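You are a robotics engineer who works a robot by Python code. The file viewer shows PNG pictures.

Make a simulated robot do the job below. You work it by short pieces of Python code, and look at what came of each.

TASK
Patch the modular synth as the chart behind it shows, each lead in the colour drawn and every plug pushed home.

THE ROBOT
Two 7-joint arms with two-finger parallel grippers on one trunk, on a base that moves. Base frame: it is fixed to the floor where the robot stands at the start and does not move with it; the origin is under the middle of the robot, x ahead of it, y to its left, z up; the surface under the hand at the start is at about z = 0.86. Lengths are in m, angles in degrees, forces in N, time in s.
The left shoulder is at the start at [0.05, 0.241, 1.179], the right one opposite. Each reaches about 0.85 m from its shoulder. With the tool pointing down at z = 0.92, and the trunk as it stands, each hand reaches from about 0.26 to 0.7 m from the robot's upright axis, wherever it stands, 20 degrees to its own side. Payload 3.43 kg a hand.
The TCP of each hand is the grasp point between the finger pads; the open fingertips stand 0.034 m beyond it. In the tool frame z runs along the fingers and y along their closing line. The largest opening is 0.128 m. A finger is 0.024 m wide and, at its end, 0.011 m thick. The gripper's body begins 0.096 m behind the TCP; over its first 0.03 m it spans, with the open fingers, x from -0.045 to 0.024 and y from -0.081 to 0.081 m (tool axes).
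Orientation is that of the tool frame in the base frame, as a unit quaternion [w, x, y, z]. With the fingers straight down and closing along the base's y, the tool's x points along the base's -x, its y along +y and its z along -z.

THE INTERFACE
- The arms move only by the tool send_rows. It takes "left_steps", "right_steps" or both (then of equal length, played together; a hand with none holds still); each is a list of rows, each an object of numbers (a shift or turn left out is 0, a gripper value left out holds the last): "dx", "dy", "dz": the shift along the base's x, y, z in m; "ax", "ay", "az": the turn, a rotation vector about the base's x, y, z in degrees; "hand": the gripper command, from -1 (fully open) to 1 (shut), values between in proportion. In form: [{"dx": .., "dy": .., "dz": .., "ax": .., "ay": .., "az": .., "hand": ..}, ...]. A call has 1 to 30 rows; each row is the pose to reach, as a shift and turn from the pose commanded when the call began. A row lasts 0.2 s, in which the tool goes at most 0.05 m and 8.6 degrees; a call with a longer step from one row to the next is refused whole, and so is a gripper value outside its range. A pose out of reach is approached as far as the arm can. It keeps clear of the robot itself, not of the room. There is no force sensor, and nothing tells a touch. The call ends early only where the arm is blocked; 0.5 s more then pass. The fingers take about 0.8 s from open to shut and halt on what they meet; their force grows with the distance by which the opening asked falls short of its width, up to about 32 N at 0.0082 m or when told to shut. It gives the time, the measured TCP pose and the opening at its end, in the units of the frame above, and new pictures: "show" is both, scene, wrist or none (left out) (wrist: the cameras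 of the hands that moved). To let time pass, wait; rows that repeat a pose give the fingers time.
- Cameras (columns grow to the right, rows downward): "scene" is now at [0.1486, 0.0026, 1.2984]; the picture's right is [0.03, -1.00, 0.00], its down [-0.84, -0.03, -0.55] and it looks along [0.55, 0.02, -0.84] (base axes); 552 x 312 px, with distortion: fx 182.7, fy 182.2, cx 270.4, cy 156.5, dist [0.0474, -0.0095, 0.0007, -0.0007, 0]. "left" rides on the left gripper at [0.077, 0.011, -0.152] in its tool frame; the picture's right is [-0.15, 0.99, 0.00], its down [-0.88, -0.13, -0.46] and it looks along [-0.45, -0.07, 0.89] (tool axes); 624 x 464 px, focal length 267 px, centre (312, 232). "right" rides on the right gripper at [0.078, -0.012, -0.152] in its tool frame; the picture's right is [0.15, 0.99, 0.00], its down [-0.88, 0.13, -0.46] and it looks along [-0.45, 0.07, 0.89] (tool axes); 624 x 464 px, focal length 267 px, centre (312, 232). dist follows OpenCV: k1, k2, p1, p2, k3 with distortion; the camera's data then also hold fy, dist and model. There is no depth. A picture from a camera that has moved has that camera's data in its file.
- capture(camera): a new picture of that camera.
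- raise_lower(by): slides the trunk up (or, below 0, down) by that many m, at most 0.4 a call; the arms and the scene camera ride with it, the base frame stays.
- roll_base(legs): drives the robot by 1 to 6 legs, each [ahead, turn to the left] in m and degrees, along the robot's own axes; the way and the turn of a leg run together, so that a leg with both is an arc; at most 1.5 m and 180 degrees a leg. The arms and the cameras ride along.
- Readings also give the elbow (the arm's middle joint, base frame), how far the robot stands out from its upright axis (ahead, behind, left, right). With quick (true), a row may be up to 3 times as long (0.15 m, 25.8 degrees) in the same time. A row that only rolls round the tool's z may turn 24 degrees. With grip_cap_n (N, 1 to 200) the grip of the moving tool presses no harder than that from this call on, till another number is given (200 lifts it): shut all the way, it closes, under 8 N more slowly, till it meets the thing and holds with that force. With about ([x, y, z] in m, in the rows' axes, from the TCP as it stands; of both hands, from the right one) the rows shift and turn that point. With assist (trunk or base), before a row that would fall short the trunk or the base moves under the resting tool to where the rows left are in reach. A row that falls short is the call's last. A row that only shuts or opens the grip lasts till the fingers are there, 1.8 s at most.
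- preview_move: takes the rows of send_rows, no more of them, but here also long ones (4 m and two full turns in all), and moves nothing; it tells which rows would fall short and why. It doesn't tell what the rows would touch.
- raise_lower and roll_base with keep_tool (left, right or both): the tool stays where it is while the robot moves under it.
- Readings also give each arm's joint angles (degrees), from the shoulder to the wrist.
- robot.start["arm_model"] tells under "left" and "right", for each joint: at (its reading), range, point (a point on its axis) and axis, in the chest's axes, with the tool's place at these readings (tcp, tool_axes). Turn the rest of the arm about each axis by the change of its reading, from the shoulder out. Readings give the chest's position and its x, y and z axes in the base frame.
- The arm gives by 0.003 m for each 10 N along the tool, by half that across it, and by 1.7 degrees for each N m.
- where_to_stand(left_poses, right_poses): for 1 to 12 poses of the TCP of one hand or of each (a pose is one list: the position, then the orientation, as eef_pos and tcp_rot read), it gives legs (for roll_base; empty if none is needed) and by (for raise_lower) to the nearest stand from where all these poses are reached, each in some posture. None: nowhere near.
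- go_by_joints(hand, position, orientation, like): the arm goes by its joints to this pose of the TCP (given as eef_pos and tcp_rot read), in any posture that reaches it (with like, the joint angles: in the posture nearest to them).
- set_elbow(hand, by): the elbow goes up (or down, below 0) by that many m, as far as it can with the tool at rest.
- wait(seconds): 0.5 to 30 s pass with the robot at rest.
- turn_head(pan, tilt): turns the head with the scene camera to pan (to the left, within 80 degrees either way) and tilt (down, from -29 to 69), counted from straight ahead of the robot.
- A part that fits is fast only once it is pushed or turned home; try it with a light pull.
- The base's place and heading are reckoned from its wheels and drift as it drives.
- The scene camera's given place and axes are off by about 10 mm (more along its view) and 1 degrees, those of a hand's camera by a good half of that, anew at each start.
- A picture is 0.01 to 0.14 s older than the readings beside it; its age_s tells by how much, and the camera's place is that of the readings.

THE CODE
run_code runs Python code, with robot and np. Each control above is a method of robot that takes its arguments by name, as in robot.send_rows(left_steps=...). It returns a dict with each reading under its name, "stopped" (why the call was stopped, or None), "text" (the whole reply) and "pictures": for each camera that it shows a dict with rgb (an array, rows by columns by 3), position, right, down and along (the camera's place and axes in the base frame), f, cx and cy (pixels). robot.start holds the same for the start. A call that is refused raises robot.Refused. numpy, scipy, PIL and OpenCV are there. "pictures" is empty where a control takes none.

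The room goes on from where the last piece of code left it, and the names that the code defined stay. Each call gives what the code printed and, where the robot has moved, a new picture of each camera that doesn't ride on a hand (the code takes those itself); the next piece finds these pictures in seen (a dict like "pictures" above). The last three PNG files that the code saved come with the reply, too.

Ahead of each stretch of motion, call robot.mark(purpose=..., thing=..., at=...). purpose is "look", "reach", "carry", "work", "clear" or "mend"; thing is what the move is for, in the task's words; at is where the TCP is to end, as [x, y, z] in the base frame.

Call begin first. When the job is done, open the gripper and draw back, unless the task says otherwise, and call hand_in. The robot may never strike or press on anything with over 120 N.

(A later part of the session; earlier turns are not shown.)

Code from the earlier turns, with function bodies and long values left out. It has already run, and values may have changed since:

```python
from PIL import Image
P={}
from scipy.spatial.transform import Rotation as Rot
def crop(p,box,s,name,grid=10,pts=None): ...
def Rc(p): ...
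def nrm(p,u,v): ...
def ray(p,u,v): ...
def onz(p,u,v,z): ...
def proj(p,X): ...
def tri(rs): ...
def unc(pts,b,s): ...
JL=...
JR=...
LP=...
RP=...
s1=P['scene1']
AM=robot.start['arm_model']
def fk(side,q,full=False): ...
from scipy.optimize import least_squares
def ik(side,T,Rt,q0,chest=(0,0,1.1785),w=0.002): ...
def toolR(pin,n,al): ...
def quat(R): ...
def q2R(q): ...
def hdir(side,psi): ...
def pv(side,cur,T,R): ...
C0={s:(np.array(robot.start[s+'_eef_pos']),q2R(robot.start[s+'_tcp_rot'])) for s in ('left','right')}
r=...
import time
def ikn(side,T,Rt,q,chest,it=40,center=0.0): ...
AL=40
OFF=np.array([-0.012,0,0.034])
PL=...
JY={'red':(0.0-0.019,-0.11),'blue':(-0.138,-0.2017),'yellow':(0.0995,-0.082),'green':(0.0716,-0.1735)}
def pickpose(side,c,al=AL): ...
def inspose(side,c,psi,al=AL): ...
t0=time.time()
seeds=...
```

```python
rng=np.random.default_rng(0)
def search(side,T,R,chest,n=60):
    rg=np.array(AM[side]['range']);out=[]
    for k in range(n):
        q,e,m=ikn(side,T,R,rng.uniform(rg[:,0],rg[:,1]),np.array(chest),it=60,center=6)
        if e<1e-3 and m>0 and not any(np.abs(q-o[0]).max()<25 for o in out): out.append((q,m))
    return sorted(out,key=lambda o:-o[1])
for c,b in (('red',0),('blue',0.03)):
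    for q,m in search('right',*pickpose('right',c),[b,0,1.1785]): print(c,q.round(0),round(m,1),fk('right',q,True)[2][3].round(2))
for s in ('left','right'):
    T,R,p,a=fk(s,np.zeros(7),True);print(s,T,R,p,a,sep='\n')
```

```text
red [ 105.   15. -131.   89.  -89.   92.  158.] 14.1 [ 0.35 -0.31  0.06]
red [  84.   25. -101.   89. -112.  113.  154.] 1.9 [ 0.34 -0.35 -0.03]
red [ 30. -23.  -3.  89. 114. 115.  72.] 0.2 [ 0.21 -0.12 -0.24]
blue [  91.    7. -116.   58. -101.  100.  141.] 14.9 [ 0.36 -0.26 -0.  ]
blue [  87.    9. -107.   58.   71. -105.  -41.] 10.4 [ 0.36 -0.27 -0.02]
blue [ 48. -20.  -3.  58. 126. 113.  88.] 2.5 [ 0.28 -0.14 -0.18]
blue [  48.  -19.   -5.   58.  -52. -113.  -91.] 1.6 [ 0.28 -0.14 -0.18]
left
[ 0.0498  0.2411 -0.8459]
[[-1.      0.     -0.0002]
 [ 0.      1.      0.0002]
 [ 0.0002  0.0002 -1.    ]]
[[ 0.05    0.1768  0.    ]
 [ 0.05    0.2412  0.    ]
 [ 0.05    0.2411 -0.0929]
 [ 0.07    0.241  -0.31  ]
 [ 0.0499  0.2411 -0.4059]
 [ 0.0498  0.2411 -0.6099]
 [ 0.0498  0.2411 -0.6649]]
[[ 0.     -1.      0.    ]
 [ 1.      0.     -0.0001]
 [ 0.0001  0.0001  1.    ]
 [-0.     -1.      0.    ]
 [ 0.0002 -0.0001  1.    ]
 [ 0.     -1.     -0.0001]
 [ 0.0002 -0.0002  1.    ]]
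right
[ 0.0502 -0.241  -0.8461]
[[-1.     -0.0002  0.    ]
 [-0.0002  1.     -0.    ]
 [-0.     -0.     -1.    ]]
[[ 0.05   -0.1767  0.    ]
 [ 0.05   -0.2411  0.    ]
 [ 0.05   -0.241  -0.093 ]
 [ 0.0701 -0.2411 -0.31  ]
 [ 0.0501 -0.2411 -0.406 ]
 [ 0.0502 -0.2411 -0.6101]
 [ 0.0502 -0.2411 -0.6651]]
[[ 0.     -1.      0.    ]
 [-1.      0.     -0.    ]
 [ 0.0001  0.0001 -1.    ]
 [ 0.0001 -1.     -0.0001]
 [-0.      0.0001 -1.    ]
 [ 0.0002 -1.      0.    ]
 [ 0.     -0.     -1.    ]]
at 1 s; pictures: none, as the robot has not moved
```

```python
from scipy.spatial.transform import Slerp
def follow(side,q,A,B,chA,chB,n=8):
    sl=Slerp([0,1],Rot.from_matrix([A[1],B[1]]));mm=999;ee=0
    for s in np.linspace(0,1,n+1)[1:]:
        q,e,m=ikn(side,A[0]*(1-s)+B[0]*s+[0,0,0.08*np.sin(np.pi*s)],sl(s).as_matrix(),q,np.array(chA)*(1-s)+np.array(chB)*s,it=14,center=4)
        mm=min(mm,m);ee=max(ee,e)
    return q,ee,mm,m
sd=[100,8,-125,80,91,-95,-22]
for side,c in (('left','red'),('right','red'),('left','blue'),('right','yellow')):
    A=pickpose(side,c);q0,_,_=ikn(side,*A,sd,np.array([0.0,0,1.1785]),center=6)
    for b,z,psi in ((0,0,70),(0,0,90),(0,0,120),(0,0,150),(0,0,170),(-0.1,0,45),(-0.15,0,45),(-0.15,0,10),(-0.2,0,10),(-0.25,0,10),(-0.2,0,45)):
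        q,e,mm,m=follow(side,q0,A,inspose(side,c,psi),[0,0,1.1785],[b,0,1.1785+z])
        print(side,c,b,z,psi,q.round(0),round(e,4),round(mm),round(m),fk(side,q,True)[2][3].round(2),fk(side,q,True)[2][5].round(2))
```

```text
left red 0 0 70 [  84.   52. -104.  145.   42.  -39.   40.] 0.0 -1 -1 [ 0.25  0.47 -0.03] [ 0.25  0.18 -0.07]
left red 0 0 90 [  84.   53. -100.  132.   92.  -33.  -19.] 0.0 12 12 [ 0.25  0.48 -0.02] [ 0.32  0.19 -0.07]
left red 0 0 120 [ 79.  41. -90. 108. 125. -59. -68.] 0.0 20 36 [ 0.29  0.43 -0.05] [ 0.43  0.16 -0.07]
left red 0 0 150 [ 81.  22. -91.  83. 133. -86. -93.] 0.0 19 29 [ 0.34  0.34 -0.04] [ 0.5   0.09 -0.07]
left red 0 0 170 [  85.    7.  -96.   66.  135. -100. -110.] 0.0 15 15 [ 0.36  0.26 -0.03] [ 0.53  0.02 -0.07]
left red -0.1 0 45 [  88.   39. -106.  137.   28.  -56.   74.] 0.0 7 7 [ 0.3   0.42 -0.01] [ 0.27  0.13 -0.07]
left red -0.15 0 45 [  89.   39. -104.  128.   34.  -49.   66.] 0.0 16 16 [ 0.3   0.42 -0.01] [ 0.32  0.13 -0.07]
left red -0.15 0 10 [ 102.   10. -114.  125.   38.  -83.  117.] 0.0 19 19 [0.35 0.27 0.05] [ 0.27  0.02 -0.07]
left red -0.2 0 10 [ 100.   13. -113.  117.   38.  -77.  109.] 0.0 20 27 [0.35 0.29 0.05] [ 0.32  0.02 -0.07]
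left red -0.25 0 10 [  98.   14. -112.  107.   38.  -70.  102.] 0.0 20 35 [0.35 0.3  0.04] [ 0.37  0.02 -0.07]
left red -0.2 0 45 [  89.   38. -103.  118.   41.  -42.   58.] 0.0 20 26 [ 0.31  0.42 -0.01] [ 0.37  0.13 -0.07]
right red 0 0 70 [  91.   87. -112.  145.   89.  -30.  -21.] 0.0 -1 -1 [ 0.09 -0.55 -0.01] [ 0.25 -0.31 -0.07]
right red 0 0 90 [  88.   79. -104.  130.  122.  -43.  -60.] 0.0 14 14 [ 0.13 -0.54 -0.01] [ 0.32 -0.32 -0.07]
right red 0 0 120 [ 85.  61. -98. 109. 135. -69. -86.] 0.0 21 29 [ 0.22 -0.5  -0.02] [ 0.43 -0.29 -0.07]
right red 0 0 150 [  87.   40.  -99.   90.  137.  -91. -105.] 0.0 20 24 [ 0.3  -0.43 -0.02] [ 0.5  -0.21 -0.07]
right red 0 0 170 [  90.   27. -104.   80.  136. -101. -118.] 0.0 14 14 [ 0.33 -0.37 -0.  ] [ 0.53 -0.15 -0.07]
right red -0.1 0 45 [  89.   72. -108.  142.   40.  -37.   47.] 0.0 2 2 [ 0.16 -0.53 -0.01] [ 0.27 -0.26 -0.07]
right red -0.15 0 45 [  89.   67. -105.  132.   48.  -34.   40.] 0.0 12 12 [ 0.19 -0.52 -0.01] [ 0.32 -0.26 -0.07]
right red -0.15 0 10 [  94.   42. -113.  140.   25.  -80.  101.] 0.0 4 4 [ 0.29 -0.43  0.01] [ 0.27 -0.15 -0.07]
right red -0.2 0 10 [  94.   42. -110.  131.   28.  -72.   95.] 0.0 13 13 [ 0.29 -0.43  0.01] [ 0.32 -0.15 -0.07]
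right red -0.25 0 10 [  93.   41. -108.  121.   31.  -65.   89.] 0.0 21 23 [ 0.3  -0.43  0.01] [ 0.37 -0.15 -0.07]
right red -0.2 0 45 [  89.   62. -104.  122.   58.  -31.   31.] 0.0 22 22 [ 0.21 -0.5  -0.01] [ 0.37 -0.26 -0.07]
left blue 0 0 70 [ 80.  23. -98. 133.  36. -52.  55.] 0.0 11 11 [ 0.34  0.35 -0.05] [ 0.25  0.06 -0.07]
left blue 0 0 90 [ 80.  28. -95. 122.  71. -37.   8.] 0.0 16 22 [ 0.33  0.37 -0.05] [ 0.32  0.07 -0.07]
left blue 0 0 120 [ 75.  20. -85.  98. 115. -57. -55.] 0.0 16 43 [ 0.34  0.33 -0.08] [ 0.43  0.04 -0.07]
left blue 0 0 150 [ 79.   1. -86.  65. 128. -86. -89.] 0.0 15 24 [ 0.35  0.23 -0.06] [ 0.5  -0.03 -0.07]
left blue 0 0 170 [  82.  -18.  -93.   36.  132. -105. -112.] 0.0 5 5 [ 0.34  0.13 -0.04] [ 0.53 -0.1  -0.07]
left blue -0.1 0 45 [  86.   14. -102.  122.   30.  -65.   80.] 0.0 17 22 [ 0.35  0.3  -0.02] [ 0.27  0.01 -0.07]
left blue -0.15 0 45 [  86.   16. -100.  114.   34.  -58.   72.] 0.0 17 30 [ 0.35  0.31 -0.03] [ 0.32  0.01 -0.07]
left blue -0.15 0 10 [  97.  -10. -108.  103.   44.  -85.  113.] 0.0 13 13 [0.35 0.17 0.03] [ 0.27 -0.1  -0.07]
left blue -0.2 0 10 [  95.   -8. -108.   96.   42.  -79.  106.] 0.0 15 15 [0.35 0.18 0.02] [ 0.32 -0.1  -0.07]
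left blue -0.25 0 10 [  94.   -7. -107.   87.   42.  -73.   98.] 0.0 16 16 [0.36 0.19 0.01] [ 0.37 -0.1  -0.07]
left blue -0.2 0 45 [ 86.  16. -99. 105.  39. -51.  64.] 0.0 17 39 [ 0.35  0.31 -0.03] [ 0.37  0.01 -0.07]
right yellow 0 0 70 [  88.   80. -109.  146.   76.  -29.   -4.] 0.0 -2 -2 [ 0.12 -0.54 -0.01] [ 0.25 -0.28 -0.07]
right yellow 0 0 90 [  84.   74. -100.  132.  116.  -40.  -52.] 0.0 12 12 [ 0.15 -0.53 -0.01] [ 0.32 -0.29 -0.07]
right yellow 0 0 120 [ 82.  57. -94. 110. 132. -67. -81.] 0.0 19 32 [ 0.23 -0.49 -0.03] [ 0.43 -0.26 -0.07]
right yellow 0 0 150 [  85.   37.  -95.   89.  135.  -90. -101.] 0.0 19 25 [ 0.31 -0.41 -0.03] [ 0.5  -0.19 -0.07]
right yellow 0 0 170 [  88.   23. -101.   78.  136. -101. -116.] 0.0 14 14 [ 0.34 -0.35 -0.01] [ 0.53 -0.12 -0.07]
right yellow -0.1 0 45 [  87.   65. -106.  142.   35.  -42.   55.] 0.0 2 2 [ 0.2  -0.51 -0.01] [ 0.27 -0.23 -0.07]
right yellow -0.15 0 45 [  88.   61. -104.  132.   43.  -38.   47.] 0.0 12 12 [ 0.22 -0.5  -0.01] [ 0.32 -0.23 -0.07]
right yellow -0.15 0 10 [  97.   34. -114.  137.   28.  -82.  106.] 0.0 7 7 [ 0.32 -0.4   0.02] [ 0.27 -0.12 -0.07]
right yellow -0.2 0 10 [  96.   35. -112.  128.   30.  -74.  100.] 0.0 16 16 [ 0.31 -0.4   0.02] [ 0.32 -0.12 -0.07]
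right yellow -0.25 0 10 [  95.   34. -110.  118.   32.  -67.   93.] 0.0 20 26 [ 0.32 -0.4   0.02] [ 0.37 -0.12 -0.07]
right yellow -0.2 0 45 [  88.   57. -103.  122.   52.  -34.   39.] 0.0 20 22 [ 0.24 -0.49 -0.01] [ 0.37 -0.23 -0.07]
at 1 s; pictures: none, as the robot has not moved
```

```python
CH=np.array([0,0,1.179])
Rw=toolR([0,-1,0],[0,0,-1],10);Tw=np.array([0.47,-0.25,1.08])
qs=np.array(AM['right']['at'])
for sd in ([105,15,-131,89,91,-92,-22],[105,15,-131,89,-89,92,158],[-30,140,60,90,-40,90,-170],[-30,140,60,90,140,-90,-20]):
    q,e,m=ikn('right',Tw,Rw,sd,CH,center=6,it=60);print(q.round(0),e,m)
    for s in np.linspace(0,1,11):
        T,R,p,a=fk('right',qs*(1-s)+q*s,True);print('   ',(T+CH).round(2),R[:,2].round(2),'wrist',(p[5]+CH).round(2),'elbow',(p[3]+CH).round(2))
```

```text
[ 126.   39. -116.   95.  110.  -94.  -41.] 5.916908839970621e-07 20.82677068343709
    [ 0.27 -0.13  1.14] [-0.  0. -1.] wrist [ 0.27 -0.13  1.38] elbow [ 0.16 -0.41  1.42]
    [ 0.31 -0.11  1.21] [ 0.09  0.5  -0.86] wrist [ 0.29 -0.23  1.41] elbow [ 0.1  -0.46  1.4 ]
    [ 0.37 -0.13  1.31] [ 0.35  0.82 -0.45] wrist [ 0.28 -0.32  1.42] elbow [ 0.05 -0.5   1.36]
    [ 0.42 -0.22  1.41] [0.6  0.8  0.06] wrist [ 0.28 -0.41  1.4 ] elbow [ 0.02 -0.53  1.3 ]
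    [ 0.48 -0.34  1.44] [0.78 0.51 0.36] wrist [ 0.29 -0.46  1.36] elbow [ 0.03 -0.54  1.24]
    [ 0.54 -0.42  1.39] [0.91 0.23 0.34] wrist [ 0.33 -0.47  1.31] elbow [ 0.06 -0.55  1.19]
    [ 0.61 -0.41  1.3 ] [0.99 0.15 0.06] wrist [ 0.37 -0.45  1.28] elbow [ 0.11 -0.55  1.17]
    [ 0.63 -0.33  1.2 ] [ 0.92  0.25 -0.32] wrist [ 0.42 -0.39  1.27] elbow [ 0.17 -0.53  1.17]
    [ 0.61 -0.25  1.12] [ 0.67  0.3  -0.68] wrist [ 0.45 -0.32  1.28] elbow [ 0.22 -0.5   1.2 ]
    [ 0.54 -0.22  1.07] [ 0.33  0.15 -0.93] wrist [ 0.47 -0.26  1.29] elbow [ 0.25 -0.46  1.25]
    [ 0.47 -0.25  1.08] [ 0.   -0.17 -0.98] wrist [ 0.47 -0.21  1.31] elbow [ 0.26 -0.42  1.32]
[ 127.   39. -117.   95.  -69.   93.  138.] 5.856564045922359e-07 21.614290849139962
    [ 0.27 -0.13  1.14] [-0.  0. -1.] wrist [ 0.27 -0.13  1.38] elbow [ 0.16 -0.41  1.42]
    [ 0.32 -0.21  1.18] [ 0.13  0.08 -0.99] wrist [ 0.29 -0.23  1.41] elbow [ 0.1  -0.46  1.4 ]
    [ 0.34 -0.28  1.19] [ 0.22  0.19 -0.96] wrist [ 0.28 -0.32  1.42] elbow [ 0.05 -0.5   1.36]
    [ 0.34 -0.33  1.18] [ 0.27  0.32 -0.91] wrist [ 0.28 -0.41  1.4 ] elbow [ 0.02 -0.53  1.3 ]
    [ 0.36 -0.35  1.16] [ 0.27  0.46 -0.85] wrist [ 0.29 -0.46  1.36] elbow [ 0.03 -0.55  1.24]
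    [ 0.38 -0.34  1.12] [ 0.21  0.57 -0.8 ] wrist [ 0.33 -0.47  1.31] elbow [ 0.06 -0.55  1.19]
    [ 0.4 -0.3  1.1] [ 0.1   0.61 -0.78] wrist [ 0.37 -0.45  1.28] elbow [ 0.11 -0.54  1.17]
    [ 0.42 -0.26  1.08] [-0.01  0.57 -0.82] wrist [ 0.42 -0.39  1.27] elbow [ 0.17 -0.53  1.17]
    [ 0.43 -0.22  1.06] [-0.08  0.41 -0.91] wrist [ 0.45 -0.32  1.28] elbow [ 0.22 -0.5   1.2 ]
    [ 0.45 -0.22  1.06] [-0.08  0.15 -0.99] wrist [ 0.47 -0.25  1.29] elbow [ 0.25 -0.46  1.26]
    [ 0.47 -0.25  1.08] [ 0.   -0.17 -0.98] wrist [ 0.47 -0.21  1.31] elbow [ 0.26 -0.42  1.32]
[ -67.  138.   82.   95.  -78.  104. -218.] 2.4783135014504477e-09 -46.453826571025616
    [ 0.27 -0.13  1.14] [-0.  0. -1.] wrist [ 0.27 -0.13  1.38] elbow [ 0.16 -0.41  1.42]
    [ 0.3  -0.14  1.14] [ 0.01 -0.01 -1.  ] wrist [ 0.29 -0.13  1.38] elbow [ 0.18 -0.41  1.41]
    [ 0.32 -0.14  1.14] [ 0.03 -0.01 -1.  ] wrist [ 0.31 -0.14  1.38] elbow [ 0.19 -0.41  1.39]
    [ 0.34 -0.15  1.14] [ 0.04 -0.02 -1.  ] wrist [ 0.33 -0.14  1.38] elbow [ 0.21 -0.42  1.38]
    [ 0.36 -0.16  1.14] [ 0.05 -0.04 -1.  ] wrist [ 0.35 -0.15  1.37] elbow [ 0.22 -0.42  1.37]
    [ 0.38 -0.17  1.13] [ 0.05 -0.05 -1.  ] wrist [ 0.37 -0.16  1.37] elbow [ 0.23 -0.42  1.35]
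    [ 0.41 -0.18  1.13] [ 0.05 -0.07 -1.  ] wrist [ 0.39 -0.16  1.36] elbow [ 0.24 -0.42  1.34]
    [ 0.42 -0.19  1.12] [ 0.05 -0.09 -0.99] wrist [ 0.41 -0.17  1.35] elbow [ 0.25 -0.43  1.32]
    [ 0.44 -0.21  1.11] [ 0.04 -0.11 -0.99] wrist [ 0.43 -0.18  1.34] elbow [ 0.26 -0.43  1.31]
    [ 0.46 -0.23  1.09] [ 0.02 -0.14 -0.99] wrist [ 0.45 -0.2   1.33] elbow [ 0.27 -0.43  1.29]
    [ 0.47 -0.25  1.08] [ 0.   -0.17 -0.98] wrist [ 0.47 -0.21  1.31] elbow [ 0.27 -0.43  1.27]
[-49. 143.  58.  95. 114. -90. -43.] 3.5469058063900853e-06 4.156171207545924
    [ 0.27 -0.13  1.14] [-0.  0. -1.] wrist [ 0.27 -0.13  1.38] elbow [ 0.16 -0.41  1.42]
    [ 0.26 -0.04  1.16] [-0.13  0.4  -0.91] wrist [ 0.3  -0.14  1.38] elbow [ 0.17 -0.41  1.41]
    [0.28 0.03 1.22] [-0.13  0.72 -0.68] wrist [ 0.32 -0.14  1.38] elbow [ 0.18 -0.41  1.4 ]
    [0.34 0.07 1.28] [ 0.02  0.92 -0.4 ] wrist [ 0.34 -0.15  1.37] elbow [ 0.19 -0.41  1.4 ]
    [0.42 0.07 1.33] [ 0.29  0.94 -0.18] wrist [ 0.36 -0.15  1.37] elbow [ 0.2  -0.41  1.39]
    [0.51 0.03 1.34] [ 0.58  0.81 -0.1 ] wrist [ 0.38 -0.16  1.36] elbow [ 0.21 -0.41  1.38]
    [ 0.59 -0.04  1.31] [ 0.8   0.57 -0.19] wrist [ 0.4  -0.17  1.36] elbow [ 0.22 -0.41  1.37]
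    [ 0.62 -0.11  1.25] [ 0.86  0.29 -0.41] wrist [ 0.42 -0.18  1.35] elbow [ 0.23 -0.41  1.37]
    [ 0.61 -0.18  1.18] [ 0.73  0.05 -0.68] wrist [ 0.43 -0.19  1.34] elbow [ 0.24 -0.41  1.36]
    [ 0.55 -0.22  1.11] [ 0.41 -0.11 -0.9 ] wrist [ 0.45 -0.2   1.33] elbow [ 0.25 -0.41  1.35]
    [ 0.47 -0.25  1.08] [ 0.   -0.17 -0.98] wrist [ 0.47 -0.21  1.31] elbow [ 0.25 -0.41  1.34]
at 1 s; pictures: none, as the robot has not moved
```

```python
LOG=[]
def keep(r):
    LOG.append({k:v for k,v in r.items() if k not in('pictures','text')});return r
robot.mark(purpose='reach',thing='red lead, right plug',at=Tw.tolist())
try:
    r=keep(robot.go_by_joints(hand='right',position=Tw.tolist(),orientation=[float(v) for v in quat(Rw)],like=[126,39,-116,95,110,-94,-41]))
    print(r['text'])
except robot.Refused as e: print('refused',e)
```

```text
time: 7.3
left_eef_pos: [0.3347, 0.1635, 1.1316]
left_tcp_rot: [-0.001, 0.0, 1.0, 0.0]
left_grip_width: 0.1281
left_joint angles: [116.7, 44.6, -82.0, 117.7, 120.1, -103.7, 78.3]
left_elbow: [0.2558, 0.4479, 1.2867]
right_eef_pos: [0.4708, -0.2497, 1.0802]
right_tcp_rot: [-0.061, -0.703, 0.706, -0.062]
right_grip_width: 0.128
right_joint angles: [123.1, 40.1, -111.3, 94.8, 108.3, -97.0, -40.3]
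right_elbow: [0.2626, -0.4246, 1.3038]
trunk travel left (down, up): [-0.35, 0.051]
robot x, y, heading: [-0.0015, -0.0025, 0.1]
stands out: [0.551, 0.28, 0.507, 0.497]
chest position: [0.0004, 0.0004, 1.1778]
chest axes: [[1.0, 0.0, 0.0], [0.0, 1.0, 0.0], [0.0, 0.0, 1.0]]
head pan, tilt: [-0.1, 37.1]
at 7 s; pictures: scene
```

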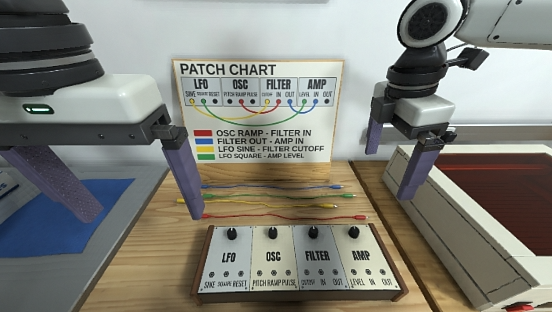

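```python
CMD={'left':[C0['left'][0].copy(),C0['left'][1].copy()],'right':[Tw.copy(),Rw.copy()]}
CMD['left'][1]=np.diag([-1.,1,-1])
GR={'left':-1.0,'right':-1.0}
IM=[]
def snap(cams=('left','right')):
    out={}
    for c in cams:
        r=robot.capture(camera=c);p=r['pictures'][c];p['cam']=c;p['id']=len(IM)
        p['rd']={k:v for k,v in r.items() if k not in('pictures','text')}
        if c in CMD:p['cmd']=(CMD[c][0].copy(),CMD[c][1].copy())
        IM.append(p);out[c]=p
    return out
for c in ('left','right'):
    p=P[c];p['cam']=c;p['id']=len(IM);p['rd']={k:v for k,v in robot.start.items() if k not in('pictures','text')};IM.append(p)
def g2h(w): return float(np.clip(1-2*w/0.128,-1,1))
from scipy.interpolate import CubicSpline,PchipInterpolator
def plan(side,wps,vmax=0.04,wmax=7.0,nmin=2):
    pts=[CMD[side]]+[list(w) for w in wps]
    d=[max(np.linalg.norm(b[0]-a[0])/vmax,np.degrees(Rot.from_matrix(b[1]@a[1].T).magnitude())/wmax,1e-3) for a,b in zip(pts,pts[1:])]
    u=np.r_[0,np.cumsum(d)]
    return pts,u
def sample(pts,u,n,ease=True):
    pos=PchipInterpolator(u,np.array([p[0] for p in pts]));sl=Slerp(u,Rot.from_matrix([p[1] for p in pts]))
    v=np.ones(n)
    if ease and n>=4: v[0]=.55;v[-1]=.4;v[-2]=.8
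    s=np.cumsum(v)/v.sum()*u[-1];s[-1]=u[-1]
    return [(pos(x),sl(x).as_matrix()) for x in s]
def mkrows(wps,grip=None,vmax=0.04,wmax=7.0,nmin=2,hold=0):
    pl={s:plan(s,w,vmax,wmax) for s,w in wps.items()}
    n=max(nmin,max(int(np.ceil(u[-1]+(1.25 if u[-1]>2.5 else 0))) for _,u in pl.values()))
    rows={};sm={}
    for s,(pts,u) in pl.items():
        sm[s]=sample(pts,u,n);sm[s]+=[sm[s][-1]]*hold
        rows[s]=[{k:float(v) for k,v in pv(s,CMD[s],T,R).items()} for T,R in sm[s]]
        if grip and s in grip:
            for rw in rows[s]: rw['hand']=float(grip[s])
    return rows,sm
def rep(r,sides=('left','right')):
    for s in sides:
        T=np.array(r[s+'_eef_pos']);R=q2R(r[s+'_tcp_rot'])
        print(s,'pos',T,'err mm',((T-CMD[s][0])*1000).round(1),'rot err',np.degrees(Rot.from_matrix(R@CMD[s][1].T).as_rotvec()).round(2),'w',r[s+'_grip_width'],'q',r[s+'_joint angles'])
    print('t',r['time'],'stopped',r['stopped'],'base',r['robot x, y, heading'],'chest',r['chest position'])
def move(wps,grip=None,vmax=0.04,wmax=7.0,nmin=2,hold=0,dry=False,check=True,**kw):
    rows,sm=mkrows(wps,grip,vmax,wmax,nmin,hold)
    a={s+'_steps':rows[s] for s in rows}
    if dry or check:
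        t=robot.preview_move(**a)['text']
        if dry or 'short' in t: print(len(next(iter(rows.values()))),'rows;',t)
        if dry: return sm
        if 'would fall short' in t: raise RuntimeError('preview')
    r=keep(robot.send_rows(**a,**kw))
    for s in sm: CMD[s]=[np.array(sm[s][-1][0]),sm[s][-1][1]]
    if grip: GR.update(grip)
    rep(r,list(sm))
    if r['stopped']: print(r['text'])
    return r
S=snap(('right',))
T,R=pickpose('left','red')
robot.mark(purpose='reach',thing='red lead, left plug',at=T.tolist())
move({'left':[(T+[0,0,0.07],R)]},grip={'left':g2h(0.034)})
S=snap(('left','right','scene'))
crop(S['left'],(0,0,624,464),2,'a.png',40);crop(S['right'],(0,0,624,464),2,'b.png',40)
print([(p['id'],p['cam']) for p in IM])
```

```text
left pos [0.4894 0.1582 0.9634] err mm [-0.6  2.9 -1.4] rot err [0.13 0.08 0.03] w 0.0337 q [106.3, 4.3, -120.5, 77.8, 97.0, -103.1, -24.4]
t 10.9 stopped None base [-0.0015, -0.0025, 0.1] chest [-0.0006, 0.0001, 1.1799]
[(0, 'left'), (1, 'right'), (2, 'right'), (3, 'left'), (4, 'right'), (5, 'scene')]
at 11 s; pictures: scene, a.png, b.png
```

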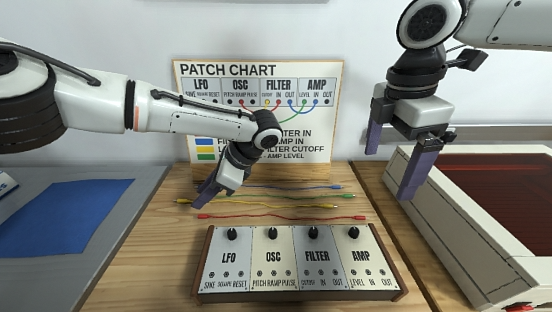

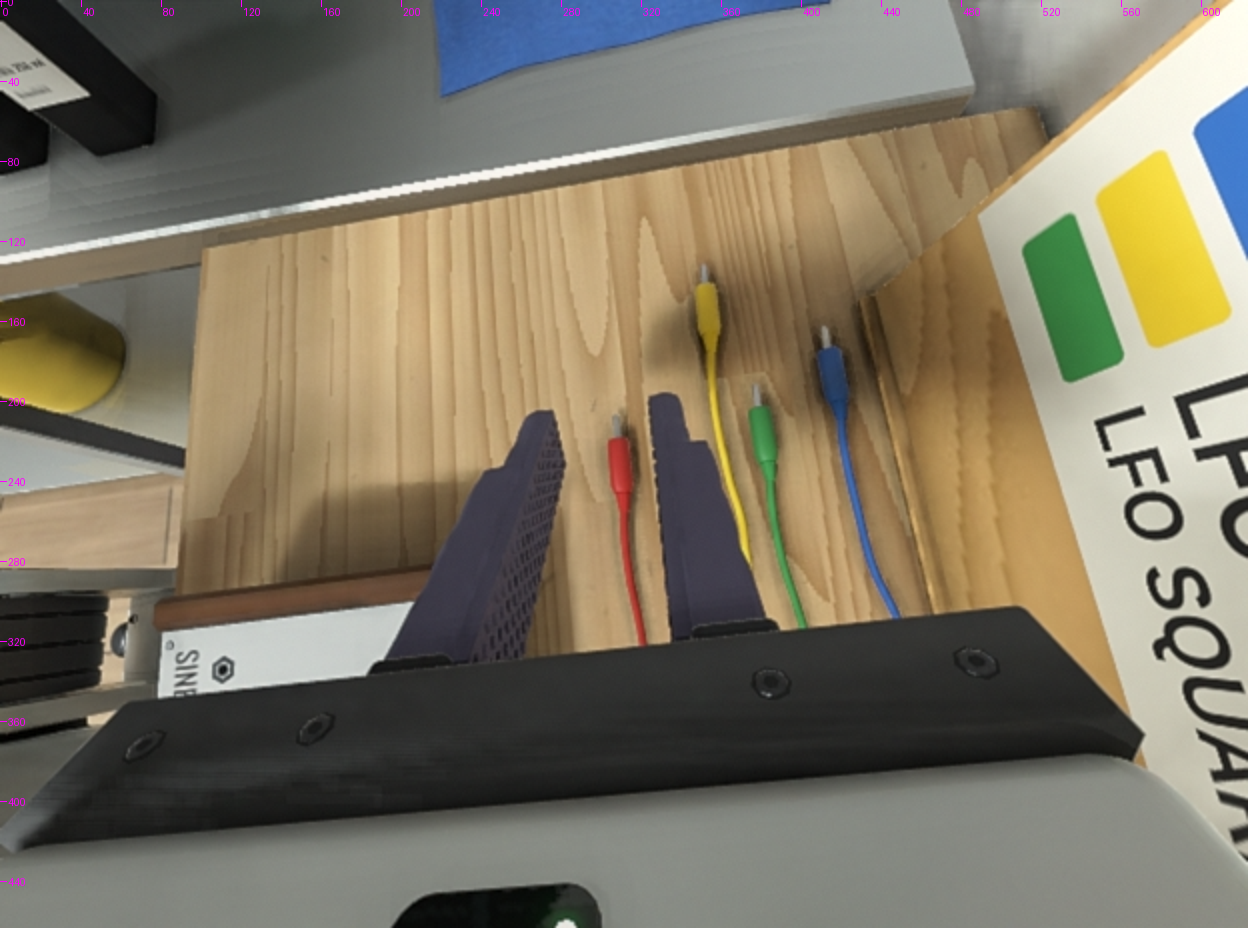

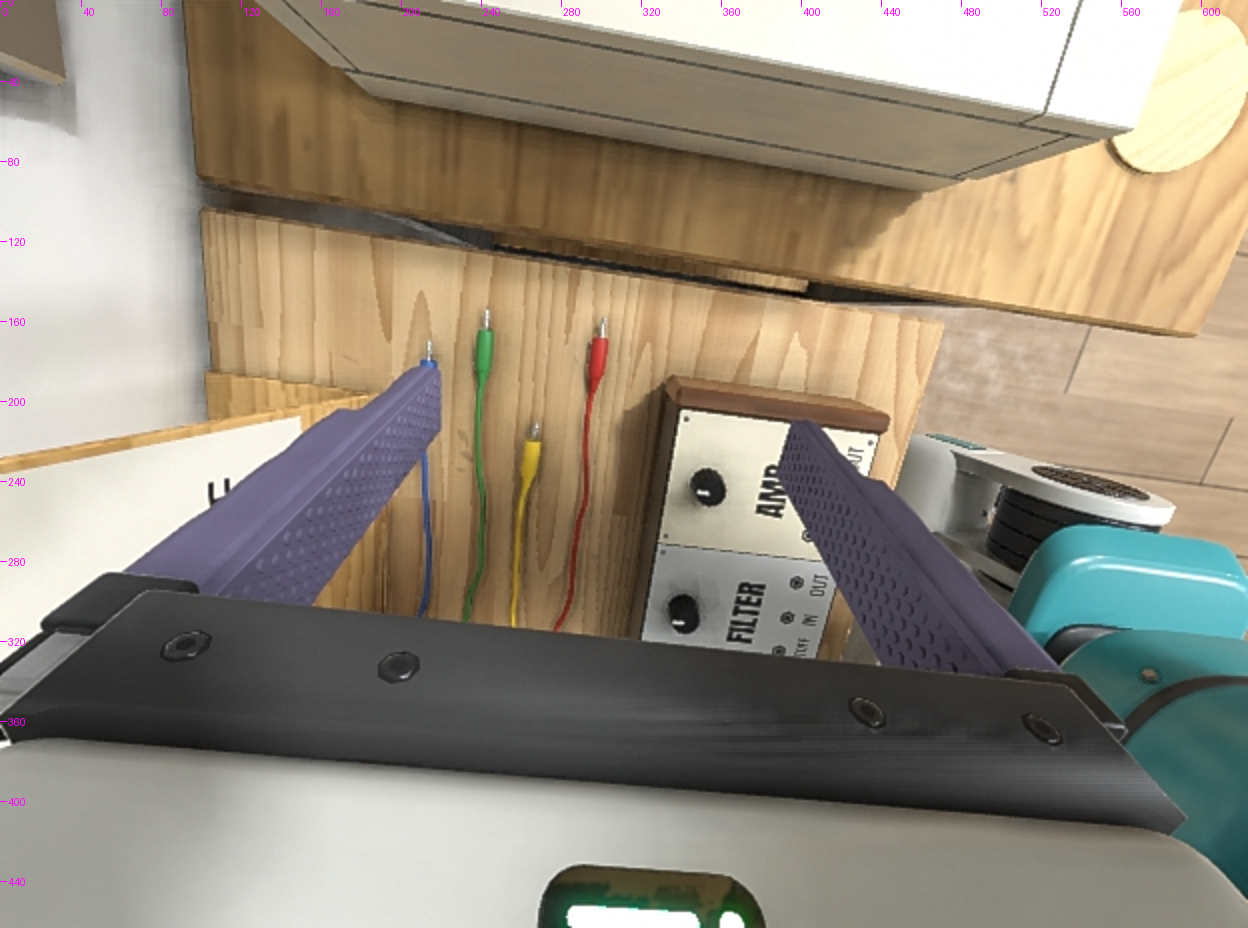

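```python
def toolpose(p):
    s=p['cam'];T,R=fk(s,p['rd'][s+'_joint angles']);return T+CH,R
for p in IM:
    if p['cam']=='scene':continue
    s=p['cam'];T,R=toolpose(p)
    print(p['id'],s,'fk',T,'eef',p['rd'][s+'_eef_pos'],'cam in tool',R.T@(p['position']-T),np.degrees(Rot.from_matrix(R.T@Rc(p)).as_rotvec()),p['rd']['chest position'])
def tips(p):
    s=p['cam'];T,R=toolpose(p);w=p['rd'][s+'_grip_width']/2
    return np.array([T+R@np.array([x,sg*(w+t),0.034]) for sg in(-1,1) for x,t in((.012,0),(-.012,0),(.012,.011))])
crop(IM[3],(230,120,450,290),7,'a.png',10,proj(IM[3],tips(IM[3])))
def side_by(ims,name):
    W=sum(i.width for i in ims);H=max(i.height for i in ims);o=Image.new('RGB',(W,H));x=0
    for i in ims:o.paste(i,(x,0));x+=i.width
    o.save(name)
side_by([crop(IM[0],(170,195,240,275),10,None,10,proj(IM[0],tips(IM[0]))),crop(IM[0],(380,175,450,255),10,None,10,proj(IM[0],tips(IM[0])))],'b.png')
crop(IM[4],(180,140,460,335),6,'c.png',10,proj(IM[4],tips(IM[4])))
```

```text
0 left fk [0.3342 0.1652 1.1305] eef [0.3347, 0.1635, 1.1314] cam in tool [ 0.0774  0.01   -0.1518] [-20.0136 -23.3841  96.395 ] [0.0009, 0.0007, 1.1783]
1 right fk [ 0.2748 -0.1322  1.143 ] eef [0.2751, -0.1316, 1.1423] cam in tool [ 0.0797 -0.0111 -0.1506] [-22.4211 -19.2519  79.9023] [0.0009, 0.0007, 1.1783]
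Traceback (most recent call last):
  File "code12", line 6, in <module>
    s=p['cam'];T,R=toolpose(p)
                   ~~~~~~~~^^^
  File "code12", line 3, in toolpose
    s=p['cam'];T,R=fk(s,p['rd'][s+'_joint angles']);return T+CH,R
                        ~~~~~~~^^^^^^^^^^^^^^^^^^^
KeyError: 'right_joint angles'
at 11 s; pictures: none, as the robot has not moved
```

```python
print(IM[3]['rd'])
IM[2]['rd']=LOG[0]
for i in (3,4,5): IM[i]['rd']=LOG[1]
def snap(cams=('left','right')):
    out={}
    for c in cams:
        r=robot.capture(camera=c);p=r['pictures'][c];p['cam']=c;p['id']=len(IM)
        p['rd']=LOG[-1]
        if c in CMD:p['cmd']=(CMD[c][0].copy(),CMD[c][1].copy())
        IM.append(p);out[c]=p
    print('ids',{c:p['id'] for c,p in out.items()})
    return out
def toolpose(p):
    s=p['cam'];T,R=fk(s,p['rd'][s+'_joint angles']);return T+CH,R
for p in IM:
    if p['cam']=='scene':continue
    s=p['cam'];T,R=toolpose(p)
    print(p['id'],s,'fk',T,'eef',p['rd'][s+'_eef_pos'],'cam',p['position'],'cam in tool',R.T@(p['position']-T),np.degrees(Rot.from_matrix(R.T@Rc(p)).as_rotvec()),p['rd']['chest position'])
def tips(p):
    s=p['cam'];T,R=toolpose(p);w=p['rd'][s+'_grip_width']/2
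    return np.array([T+R@np.array([x,sg*(w+t),0.034]) for sg in(-1,1) for x,t in((.012,0),(-.012,0),(.012,.011))])
crop(IM[3],(230,120,450,290),7,'a.png',10,proj(IM[3],tips(IM[3])))
def side_by(ims,name):
    W=sum(i.width for i in ims);H=max(i.height for i in ims);o=Image.new('RGB',(W,H));x=0
    for i in ims:o.paste(i,(x,0));x+=i.width
    o.save(name)
side_by([crop(IM[0],(170,195,240,275),10,None,10,proj(IM[0],tips(IM[0]))),crop(IM[0],(380,175,450,255),10,None,10,proj(IM[0],tips(IM[0])))],'b.png')
crop(IM[4],(180,140,460,335),6,'c.png',10,proj(IM[4],tips(IM[4])))
```

```text
{'stopped': None, 'taken': ''}
0 left fk [0.3342 0.1652 1.1305] eef [0.3347, 0.1635, 1.1314] cam [0.2569 0.1751 1.2824] cam in tool [ 0.0774  0.01   -0.1518] [-20.0136 -23.3841  96.395 ] [0.0009, 0.0007, 1.1783]
1 right fk [ 0.2748 -0.1322  1.143 ] eef [0.2751, -0.1316, 1.1423] cam [ 0.1952 -0.1435  1.2936] cam in tool [ 0.0797 -0.0111 -0.1506] [-22.4211 -19.2519  79.9023] [0.0009, 0.0007, 1.1783]
2 right fk [ 0.4699 -0.2498  1.0816] eef [0.4708, -0.2497, 1.0802] cam [ 0.4806 -0.3011  1.2432] cam in tool [ 0.0785 -0.0109 -0.1502] [-22.3045 -19.2072  79.9583] [0.0004, 0.0004, 1.1778]
3 left fk [0.4896 0.1575 0.9639] eef [0.4894, 0.1582, 0.9634] cam [0.5026 0.1186 1.1288] cam in tool [ 0.0768  0.0132 -0.1511] [-20.0385 -23.3419  96.3354] [-0.0006, 0.0001, 1.1799]
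4 right fk [ 0.4705 -0.2495  1.0807] eef [0.471, -0.2497, 1.0799] cam [ 0.4807 -0.3011  1.2429] cam in tool [ 0.079  -0.0107 -0.1507] [-22.4037 -19.1306  80.0459] [-0.0006, 0.0001, 1.1799]
at 11 s; pictures: a.png, b.png, c.png
```

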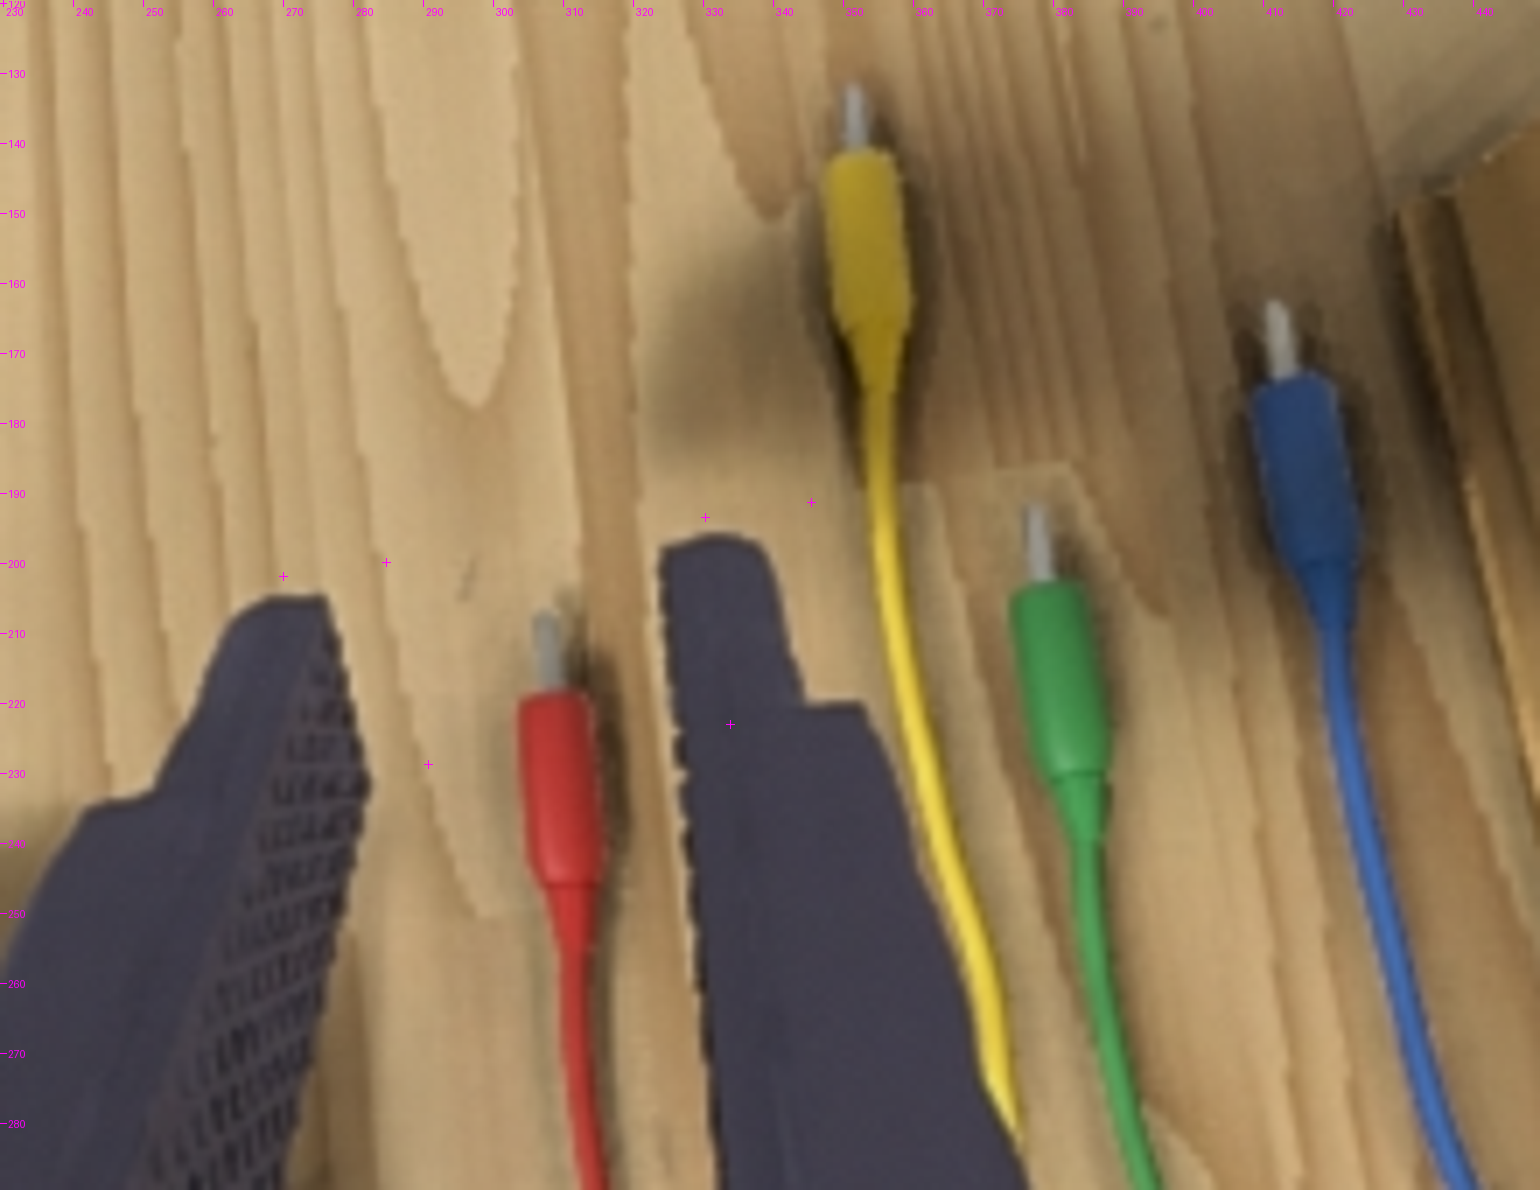

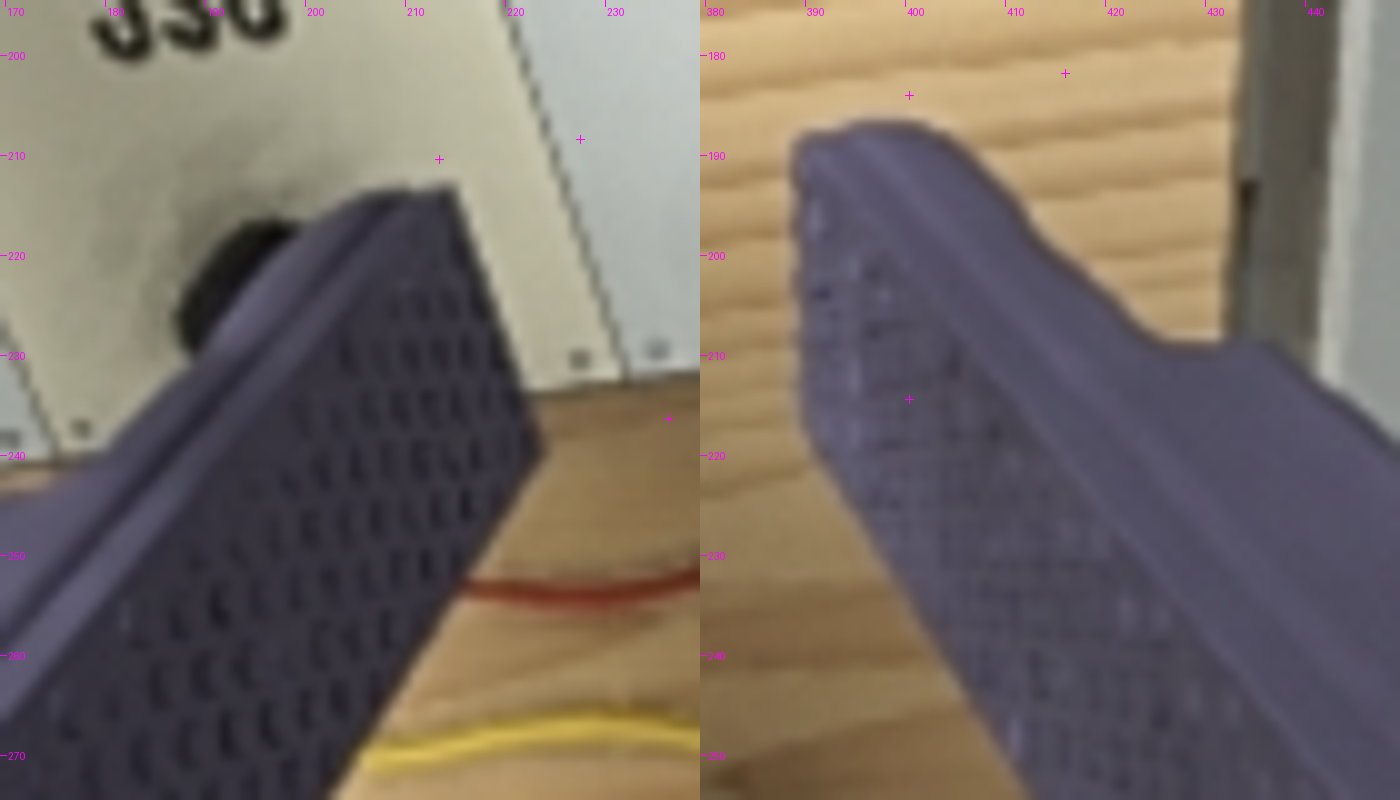

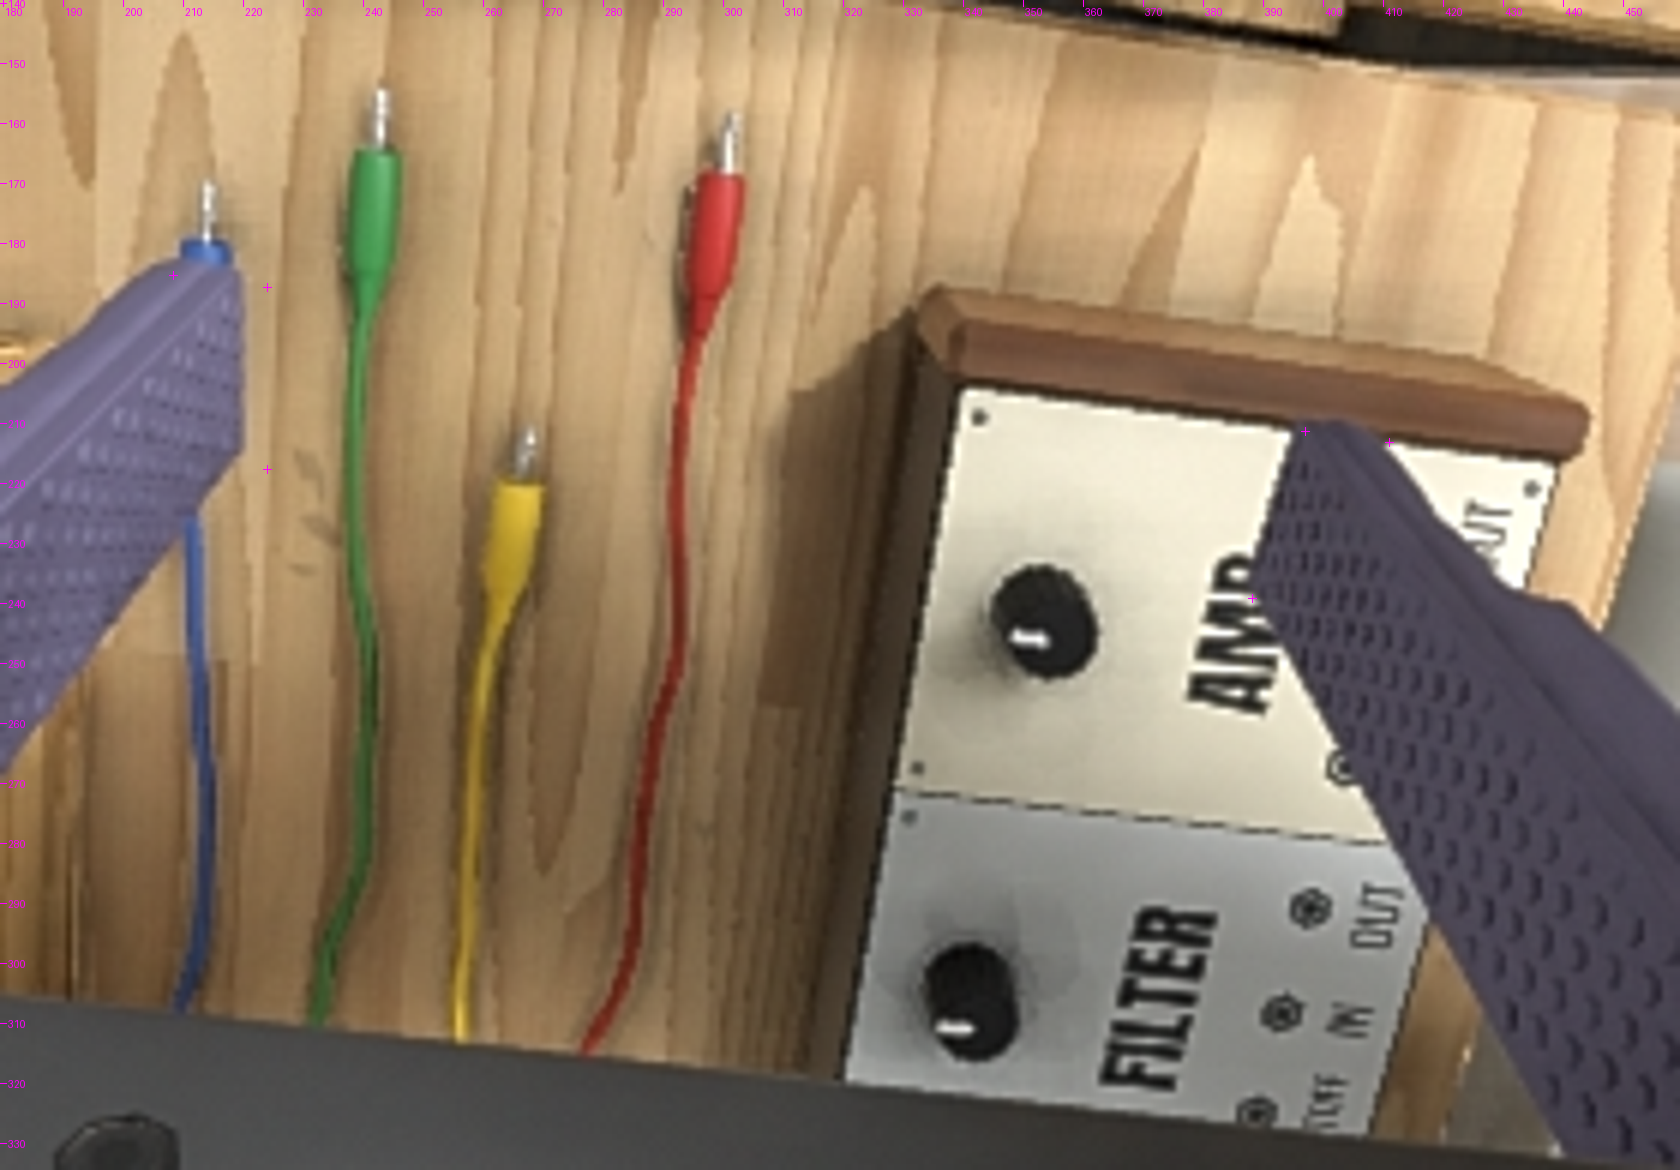

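```python
CMD['left'][0]=CMD['left'][0]+np.array([-0.0004,0.0018,-0.0014])
CH=np.array([0,0,1.178])
IM[0]['cmd']=(C0['left'][0]+np.array([-0.0004,0.0018,-0.0014]),np.diag([-1.,1,-1]))
IM[1]['cmd']=(np.array([0.2748,-0.132,1.1421]),np.diag([-1.,1,-1]))
IM[3]['cmd']=(CMD['left'][0].copy(),CMD['left'][1].copy())
M0={'left':(np.array([0.077,0.011,-0.152]),Rot.from_rotvec(np.radians([-20.03,-23.36,96.37])).as_matrix()),
    'right':(np.array([0.078,-0.012,-0.152]),Rot.from_rotvec(np.radians([-22.38,-19.2,79.97])).as_matrix())}
MT={s:(M0[s][0].copy(),M0[s][1].copy()) for s in M0}
def camof(p,mt=None,pose=None):
    if p['cam']=='scene': return p
    m=(mt or MT)[p['cam']];T,R=pose or p.get('pose',p['cmd']);Rw_=R@m[1]
    return dict(position=T+R@m[0],right=Rw_[:,0],down=Rw_[:,1],along=Rw_[:,2],f=p['f'],cx=p['cx']-.5,cy=p['cy']-.5,rgb=p['rgb'])
# observations: (image id, name, u, v)
OBS=[]
for i in range(12):
    OBS+=[(0,f'J{i+1}',*JL[i]),(1,f'J{i+1}',*JR[i])]
for c in LP:
    OBS.append((0,c+'Ltip',*unc(LP[c],(0,120),4)[0]));OBS.append((1,c+'Rtip',*unc(RP[c],(190,140),5)[0]))
for c,q in dict(red=(545,608),yellow=(853,84),green=(1034,505),blue=(1275,300)).items(): OBS.append((3,c+'Ltip',*unc([q],(230,120),7)[0]))
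for c,q in dict(red=(733,112),yellow=(531,426),green=(382,88),blue=(209,180)).items(): OBS.append((4,c+'Rtip',*unc([q],(180,140),6)[0]))
for n,q in dict(J9=(1310,908),J8=(1282,1013),J7=(1256,1114)).items(): OBS.append((4,n,*unc([q],(180,140),6)[0]))
OBS.append((3,'J1',111.2,334.3))
FING=[(0,.012,-1,214.8,212.9),(0,-.012,-1,224.1,239.7),(0,.012,1,388.8,188.2),(0,-.012,1,389.5,217.5),(3,.012,-1,276.1,204.6),(3,-.012,-1,282.5,231.6),(3,.012,1,323.6,197.9),
      (4,.012,-1,219.5,184.2),(4,-.012,-1,220,214.8),(4,.012,1,395.7,209.8),(4,-.012,1,388.2,236.5)]
def BA(OBS,FING,zgroup=lambda n:None,verbose=True,sp=0.0005,sr=0.1):
    ids=sorted({o[0] for o in OBS});names=sorted({o[1] for o in OBS});ni={n:i for i,n in enumerate(names)};ii={n:i for i,n in enumerate(ids)}
    groups=sorted({zgroup(n) for n in names}-{None});X0=[]
    for n in names:
        oo=[o for o in OBS if o[1]==n];g=zgroup(n)
        X0.append(onz(camof(IM[oo[0][0]]),*oo[0][2:4],{'jack':.92,'tip':.865,'table':.86,'panel':.918}[g]) if g else tri([ray(camof(IM[o[0]]),*o[2:4]) for o in oo])[0])
    X0=np.array(X0);gz=np.array([np.mean([X0[ni[n],2] for n in names if zgroup(n)==g]) for g in groups])
    gi=np.array([groups.index(zgroup(n)) if zgroup(n) else -1 for n in names])
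    by={i:(np.array([ni[o[1]] for o in OBS if o[0]==i]),np.array([o[2:4] for o in OBS if o[0]==i],float)) for i in ids}
    def un(x):
        mt={s:(M0[s][0]+x[6*k:6*k+3]*.001,M0[s][1]@Rot.from_rotvec(np.radians(x[6*k+3:6*k+6])).as_matrix()) for k,s in enumerate(('left','right'))}
        ps={i:(IM[i]['cmd'][0]+x[15+6*k:18+6*k]*.001,Rot.from_rotvec(np.radians(x[18+6*k:21+6*k])).as_matrix()@IM[i]['cmd'][1]) for i,k in ii.items()}
        o=15+6*len(ids);return mt,ps,gz+x[o:o+len(groups)]*.001,X0+x[o+len(groups):].reshape(-1,3)*.001
    def f(x,parts=False):
        mt,ps,z,X=un(x);r1=[(proj(camof(IM[i],mt,ps[i]),X[by[i][0]])-by[i][1]).ravel() for i in ids];r2=[]
        for i,xx,sg,u,v in FING:
            s=IM[i]['cam'];w=IM[i]['rd'][s+'_grip_width']/2
            r2.append(proj(camof(IM[i],mt,(np.zeros(3),np.eye(3))),np.array([xx+np.sign(xx)*x[12]*.001,sg*(w+x[13]*.001),0.034+x[14]*.001]))[0]-[u,v])
        if parts:return r1,r2
        pr=[x[:12]/np.tile([4,4,4,.6,.6,.6],2),x[12:15]/[.5,.4,.5]]
        for i,k in ii.items():pr.append(x[15+6*k:21+6*k]/np.r_[[IM[i].get('sp',sp)*1000]*3,[IM[i].get('sr',sr)]*3])
        return np.concatenate([np.concatenate(r1)/.35,np.concatenate(r2)/.5]+pr+[(X[gi>=0,2]-z[gi[gi>=0]])/.0003])
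    s=least_squares(f,np.zeros(15+6*len(ids)+len(groups)+3*len(names)),loss='soft_l1',f_scale=2,max_nfev=25)
    mt,ps,z,X=un(s.x);r1,r2=f(s.x,True);cov=np.linalg.inv(s.jac.T@s.jac);sd=np.sqrt(np.diag(cov))
    if verbose:
        print('mount',s.x[:12].round(2),'sd',sd[:12].round(2),'finger',s.x[12:15].round(2));o=15+6*len(ids)
        print('z',dict(zip(groups,z.round(4))),sd[o:o+len(groups)].round(2))
        for k,i in enumerate(ids):print(i,'rms',np.sqrt(np.mean(r1[k]**2)).round(2),'max',np.abs(r1[k]).max().round(2),'dpose',s.x[15+6*k:21+6*k].round(2))
        print('fing',np.array(r2).round(1).tolist())
    return mt,ps,dict(zip(groups,z)),dict(zip(names,X))
zg=lambda n:'jack' if n[0]=='J' else 'tip' if n.endswith('tip') else 'table' if n[0]=='T' else 'panel' if n[0] in 'PS' else None
MT,ps,Z,X=BA(OBS,FING,zg)
for n in X:print(n,X[n])
```

```text
mount [ 1.24  8.4   1.51  0.18 -0.17 -0.01 -1.15  1.47  2.23  0.01  0.46  0.02] sd [0.74 0.63 0.95 0.18 0.16 0.1  0.77 0.67 0.97 0.19 0.15 0.11] finger [-0.45  0.67 -0.14]
z {'jack': np.float64(0.916), 'tip': np.float64(0.8639)} [1.2  1.77]
0 rms 0.09 max 0.29 dpose [-0.03 -0.4   0.15 -0.05  0.01  0.01]
1 rms 0.08 max 0.25 dpose [-0.33  0.18  0.2   0.03  0.02  0.02]
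3 rms 0.08 max 0.17 dpose [ 0.22  0.01 -0.25 -0.   -0.03 -0.  ]
4 rms 0.06 max 0.12 dpose [ 0.14  0.18 -0.1   0.02 -0.02 -0.02]
fing [[-0.0, -0.0], [-0.2, -0.1], [0.1, 0.3], [-0.0, 0.2], [0.3, -0.4], [0.1, 0.2], [-0.1, -0.3], [0.3, 0.6], [-0.1, -0.3], [0.4, -0.3], [-0.7, 0.1]]
J1 [0.3222 0.1073 0.9161]
J10 [ 0.324  -0.1686  0.9161]
J11 [ 0.3243 -0.1968  0.916 ]
J12 [ 0.3244 -0.2246  0.916 ]
J2 [0.3226 0.0791 0.916 ]
J3 [0.3228 0.0513 0.916 ]
J4 [0.3229 0.0153 0.916 ]
J5 [ 0.3231 -0.0126  0.916 ]
J6 [ 0.3232 -0.0406  0.916 ]
J7 [ 0.3233 -0.0765  0.916 ]
J8 [ 0.3235 -0.1046  0.916 ]
J9 [ 0.3238 -0.1325  0.916 ]
blueLtip [0.6024 0.2424 0.8639]
blueRtip [ 0.595  -0.2555  0.8638]
greenLtip [0.5622 0.2158 0.8638]
greenRtip [ 0.5579 -0.2814  0.8639]
redLtip [0.4887 0.21   0.8639]
redRtip [ 0.4793 -0.2875  0.8639]
yellowLtip [0.5461 0.2889 0.8639]
yellowRtip [ 0.5175 -0.2086  0.8639]
at 11 s; pictures: none, as the robot has not moved
```

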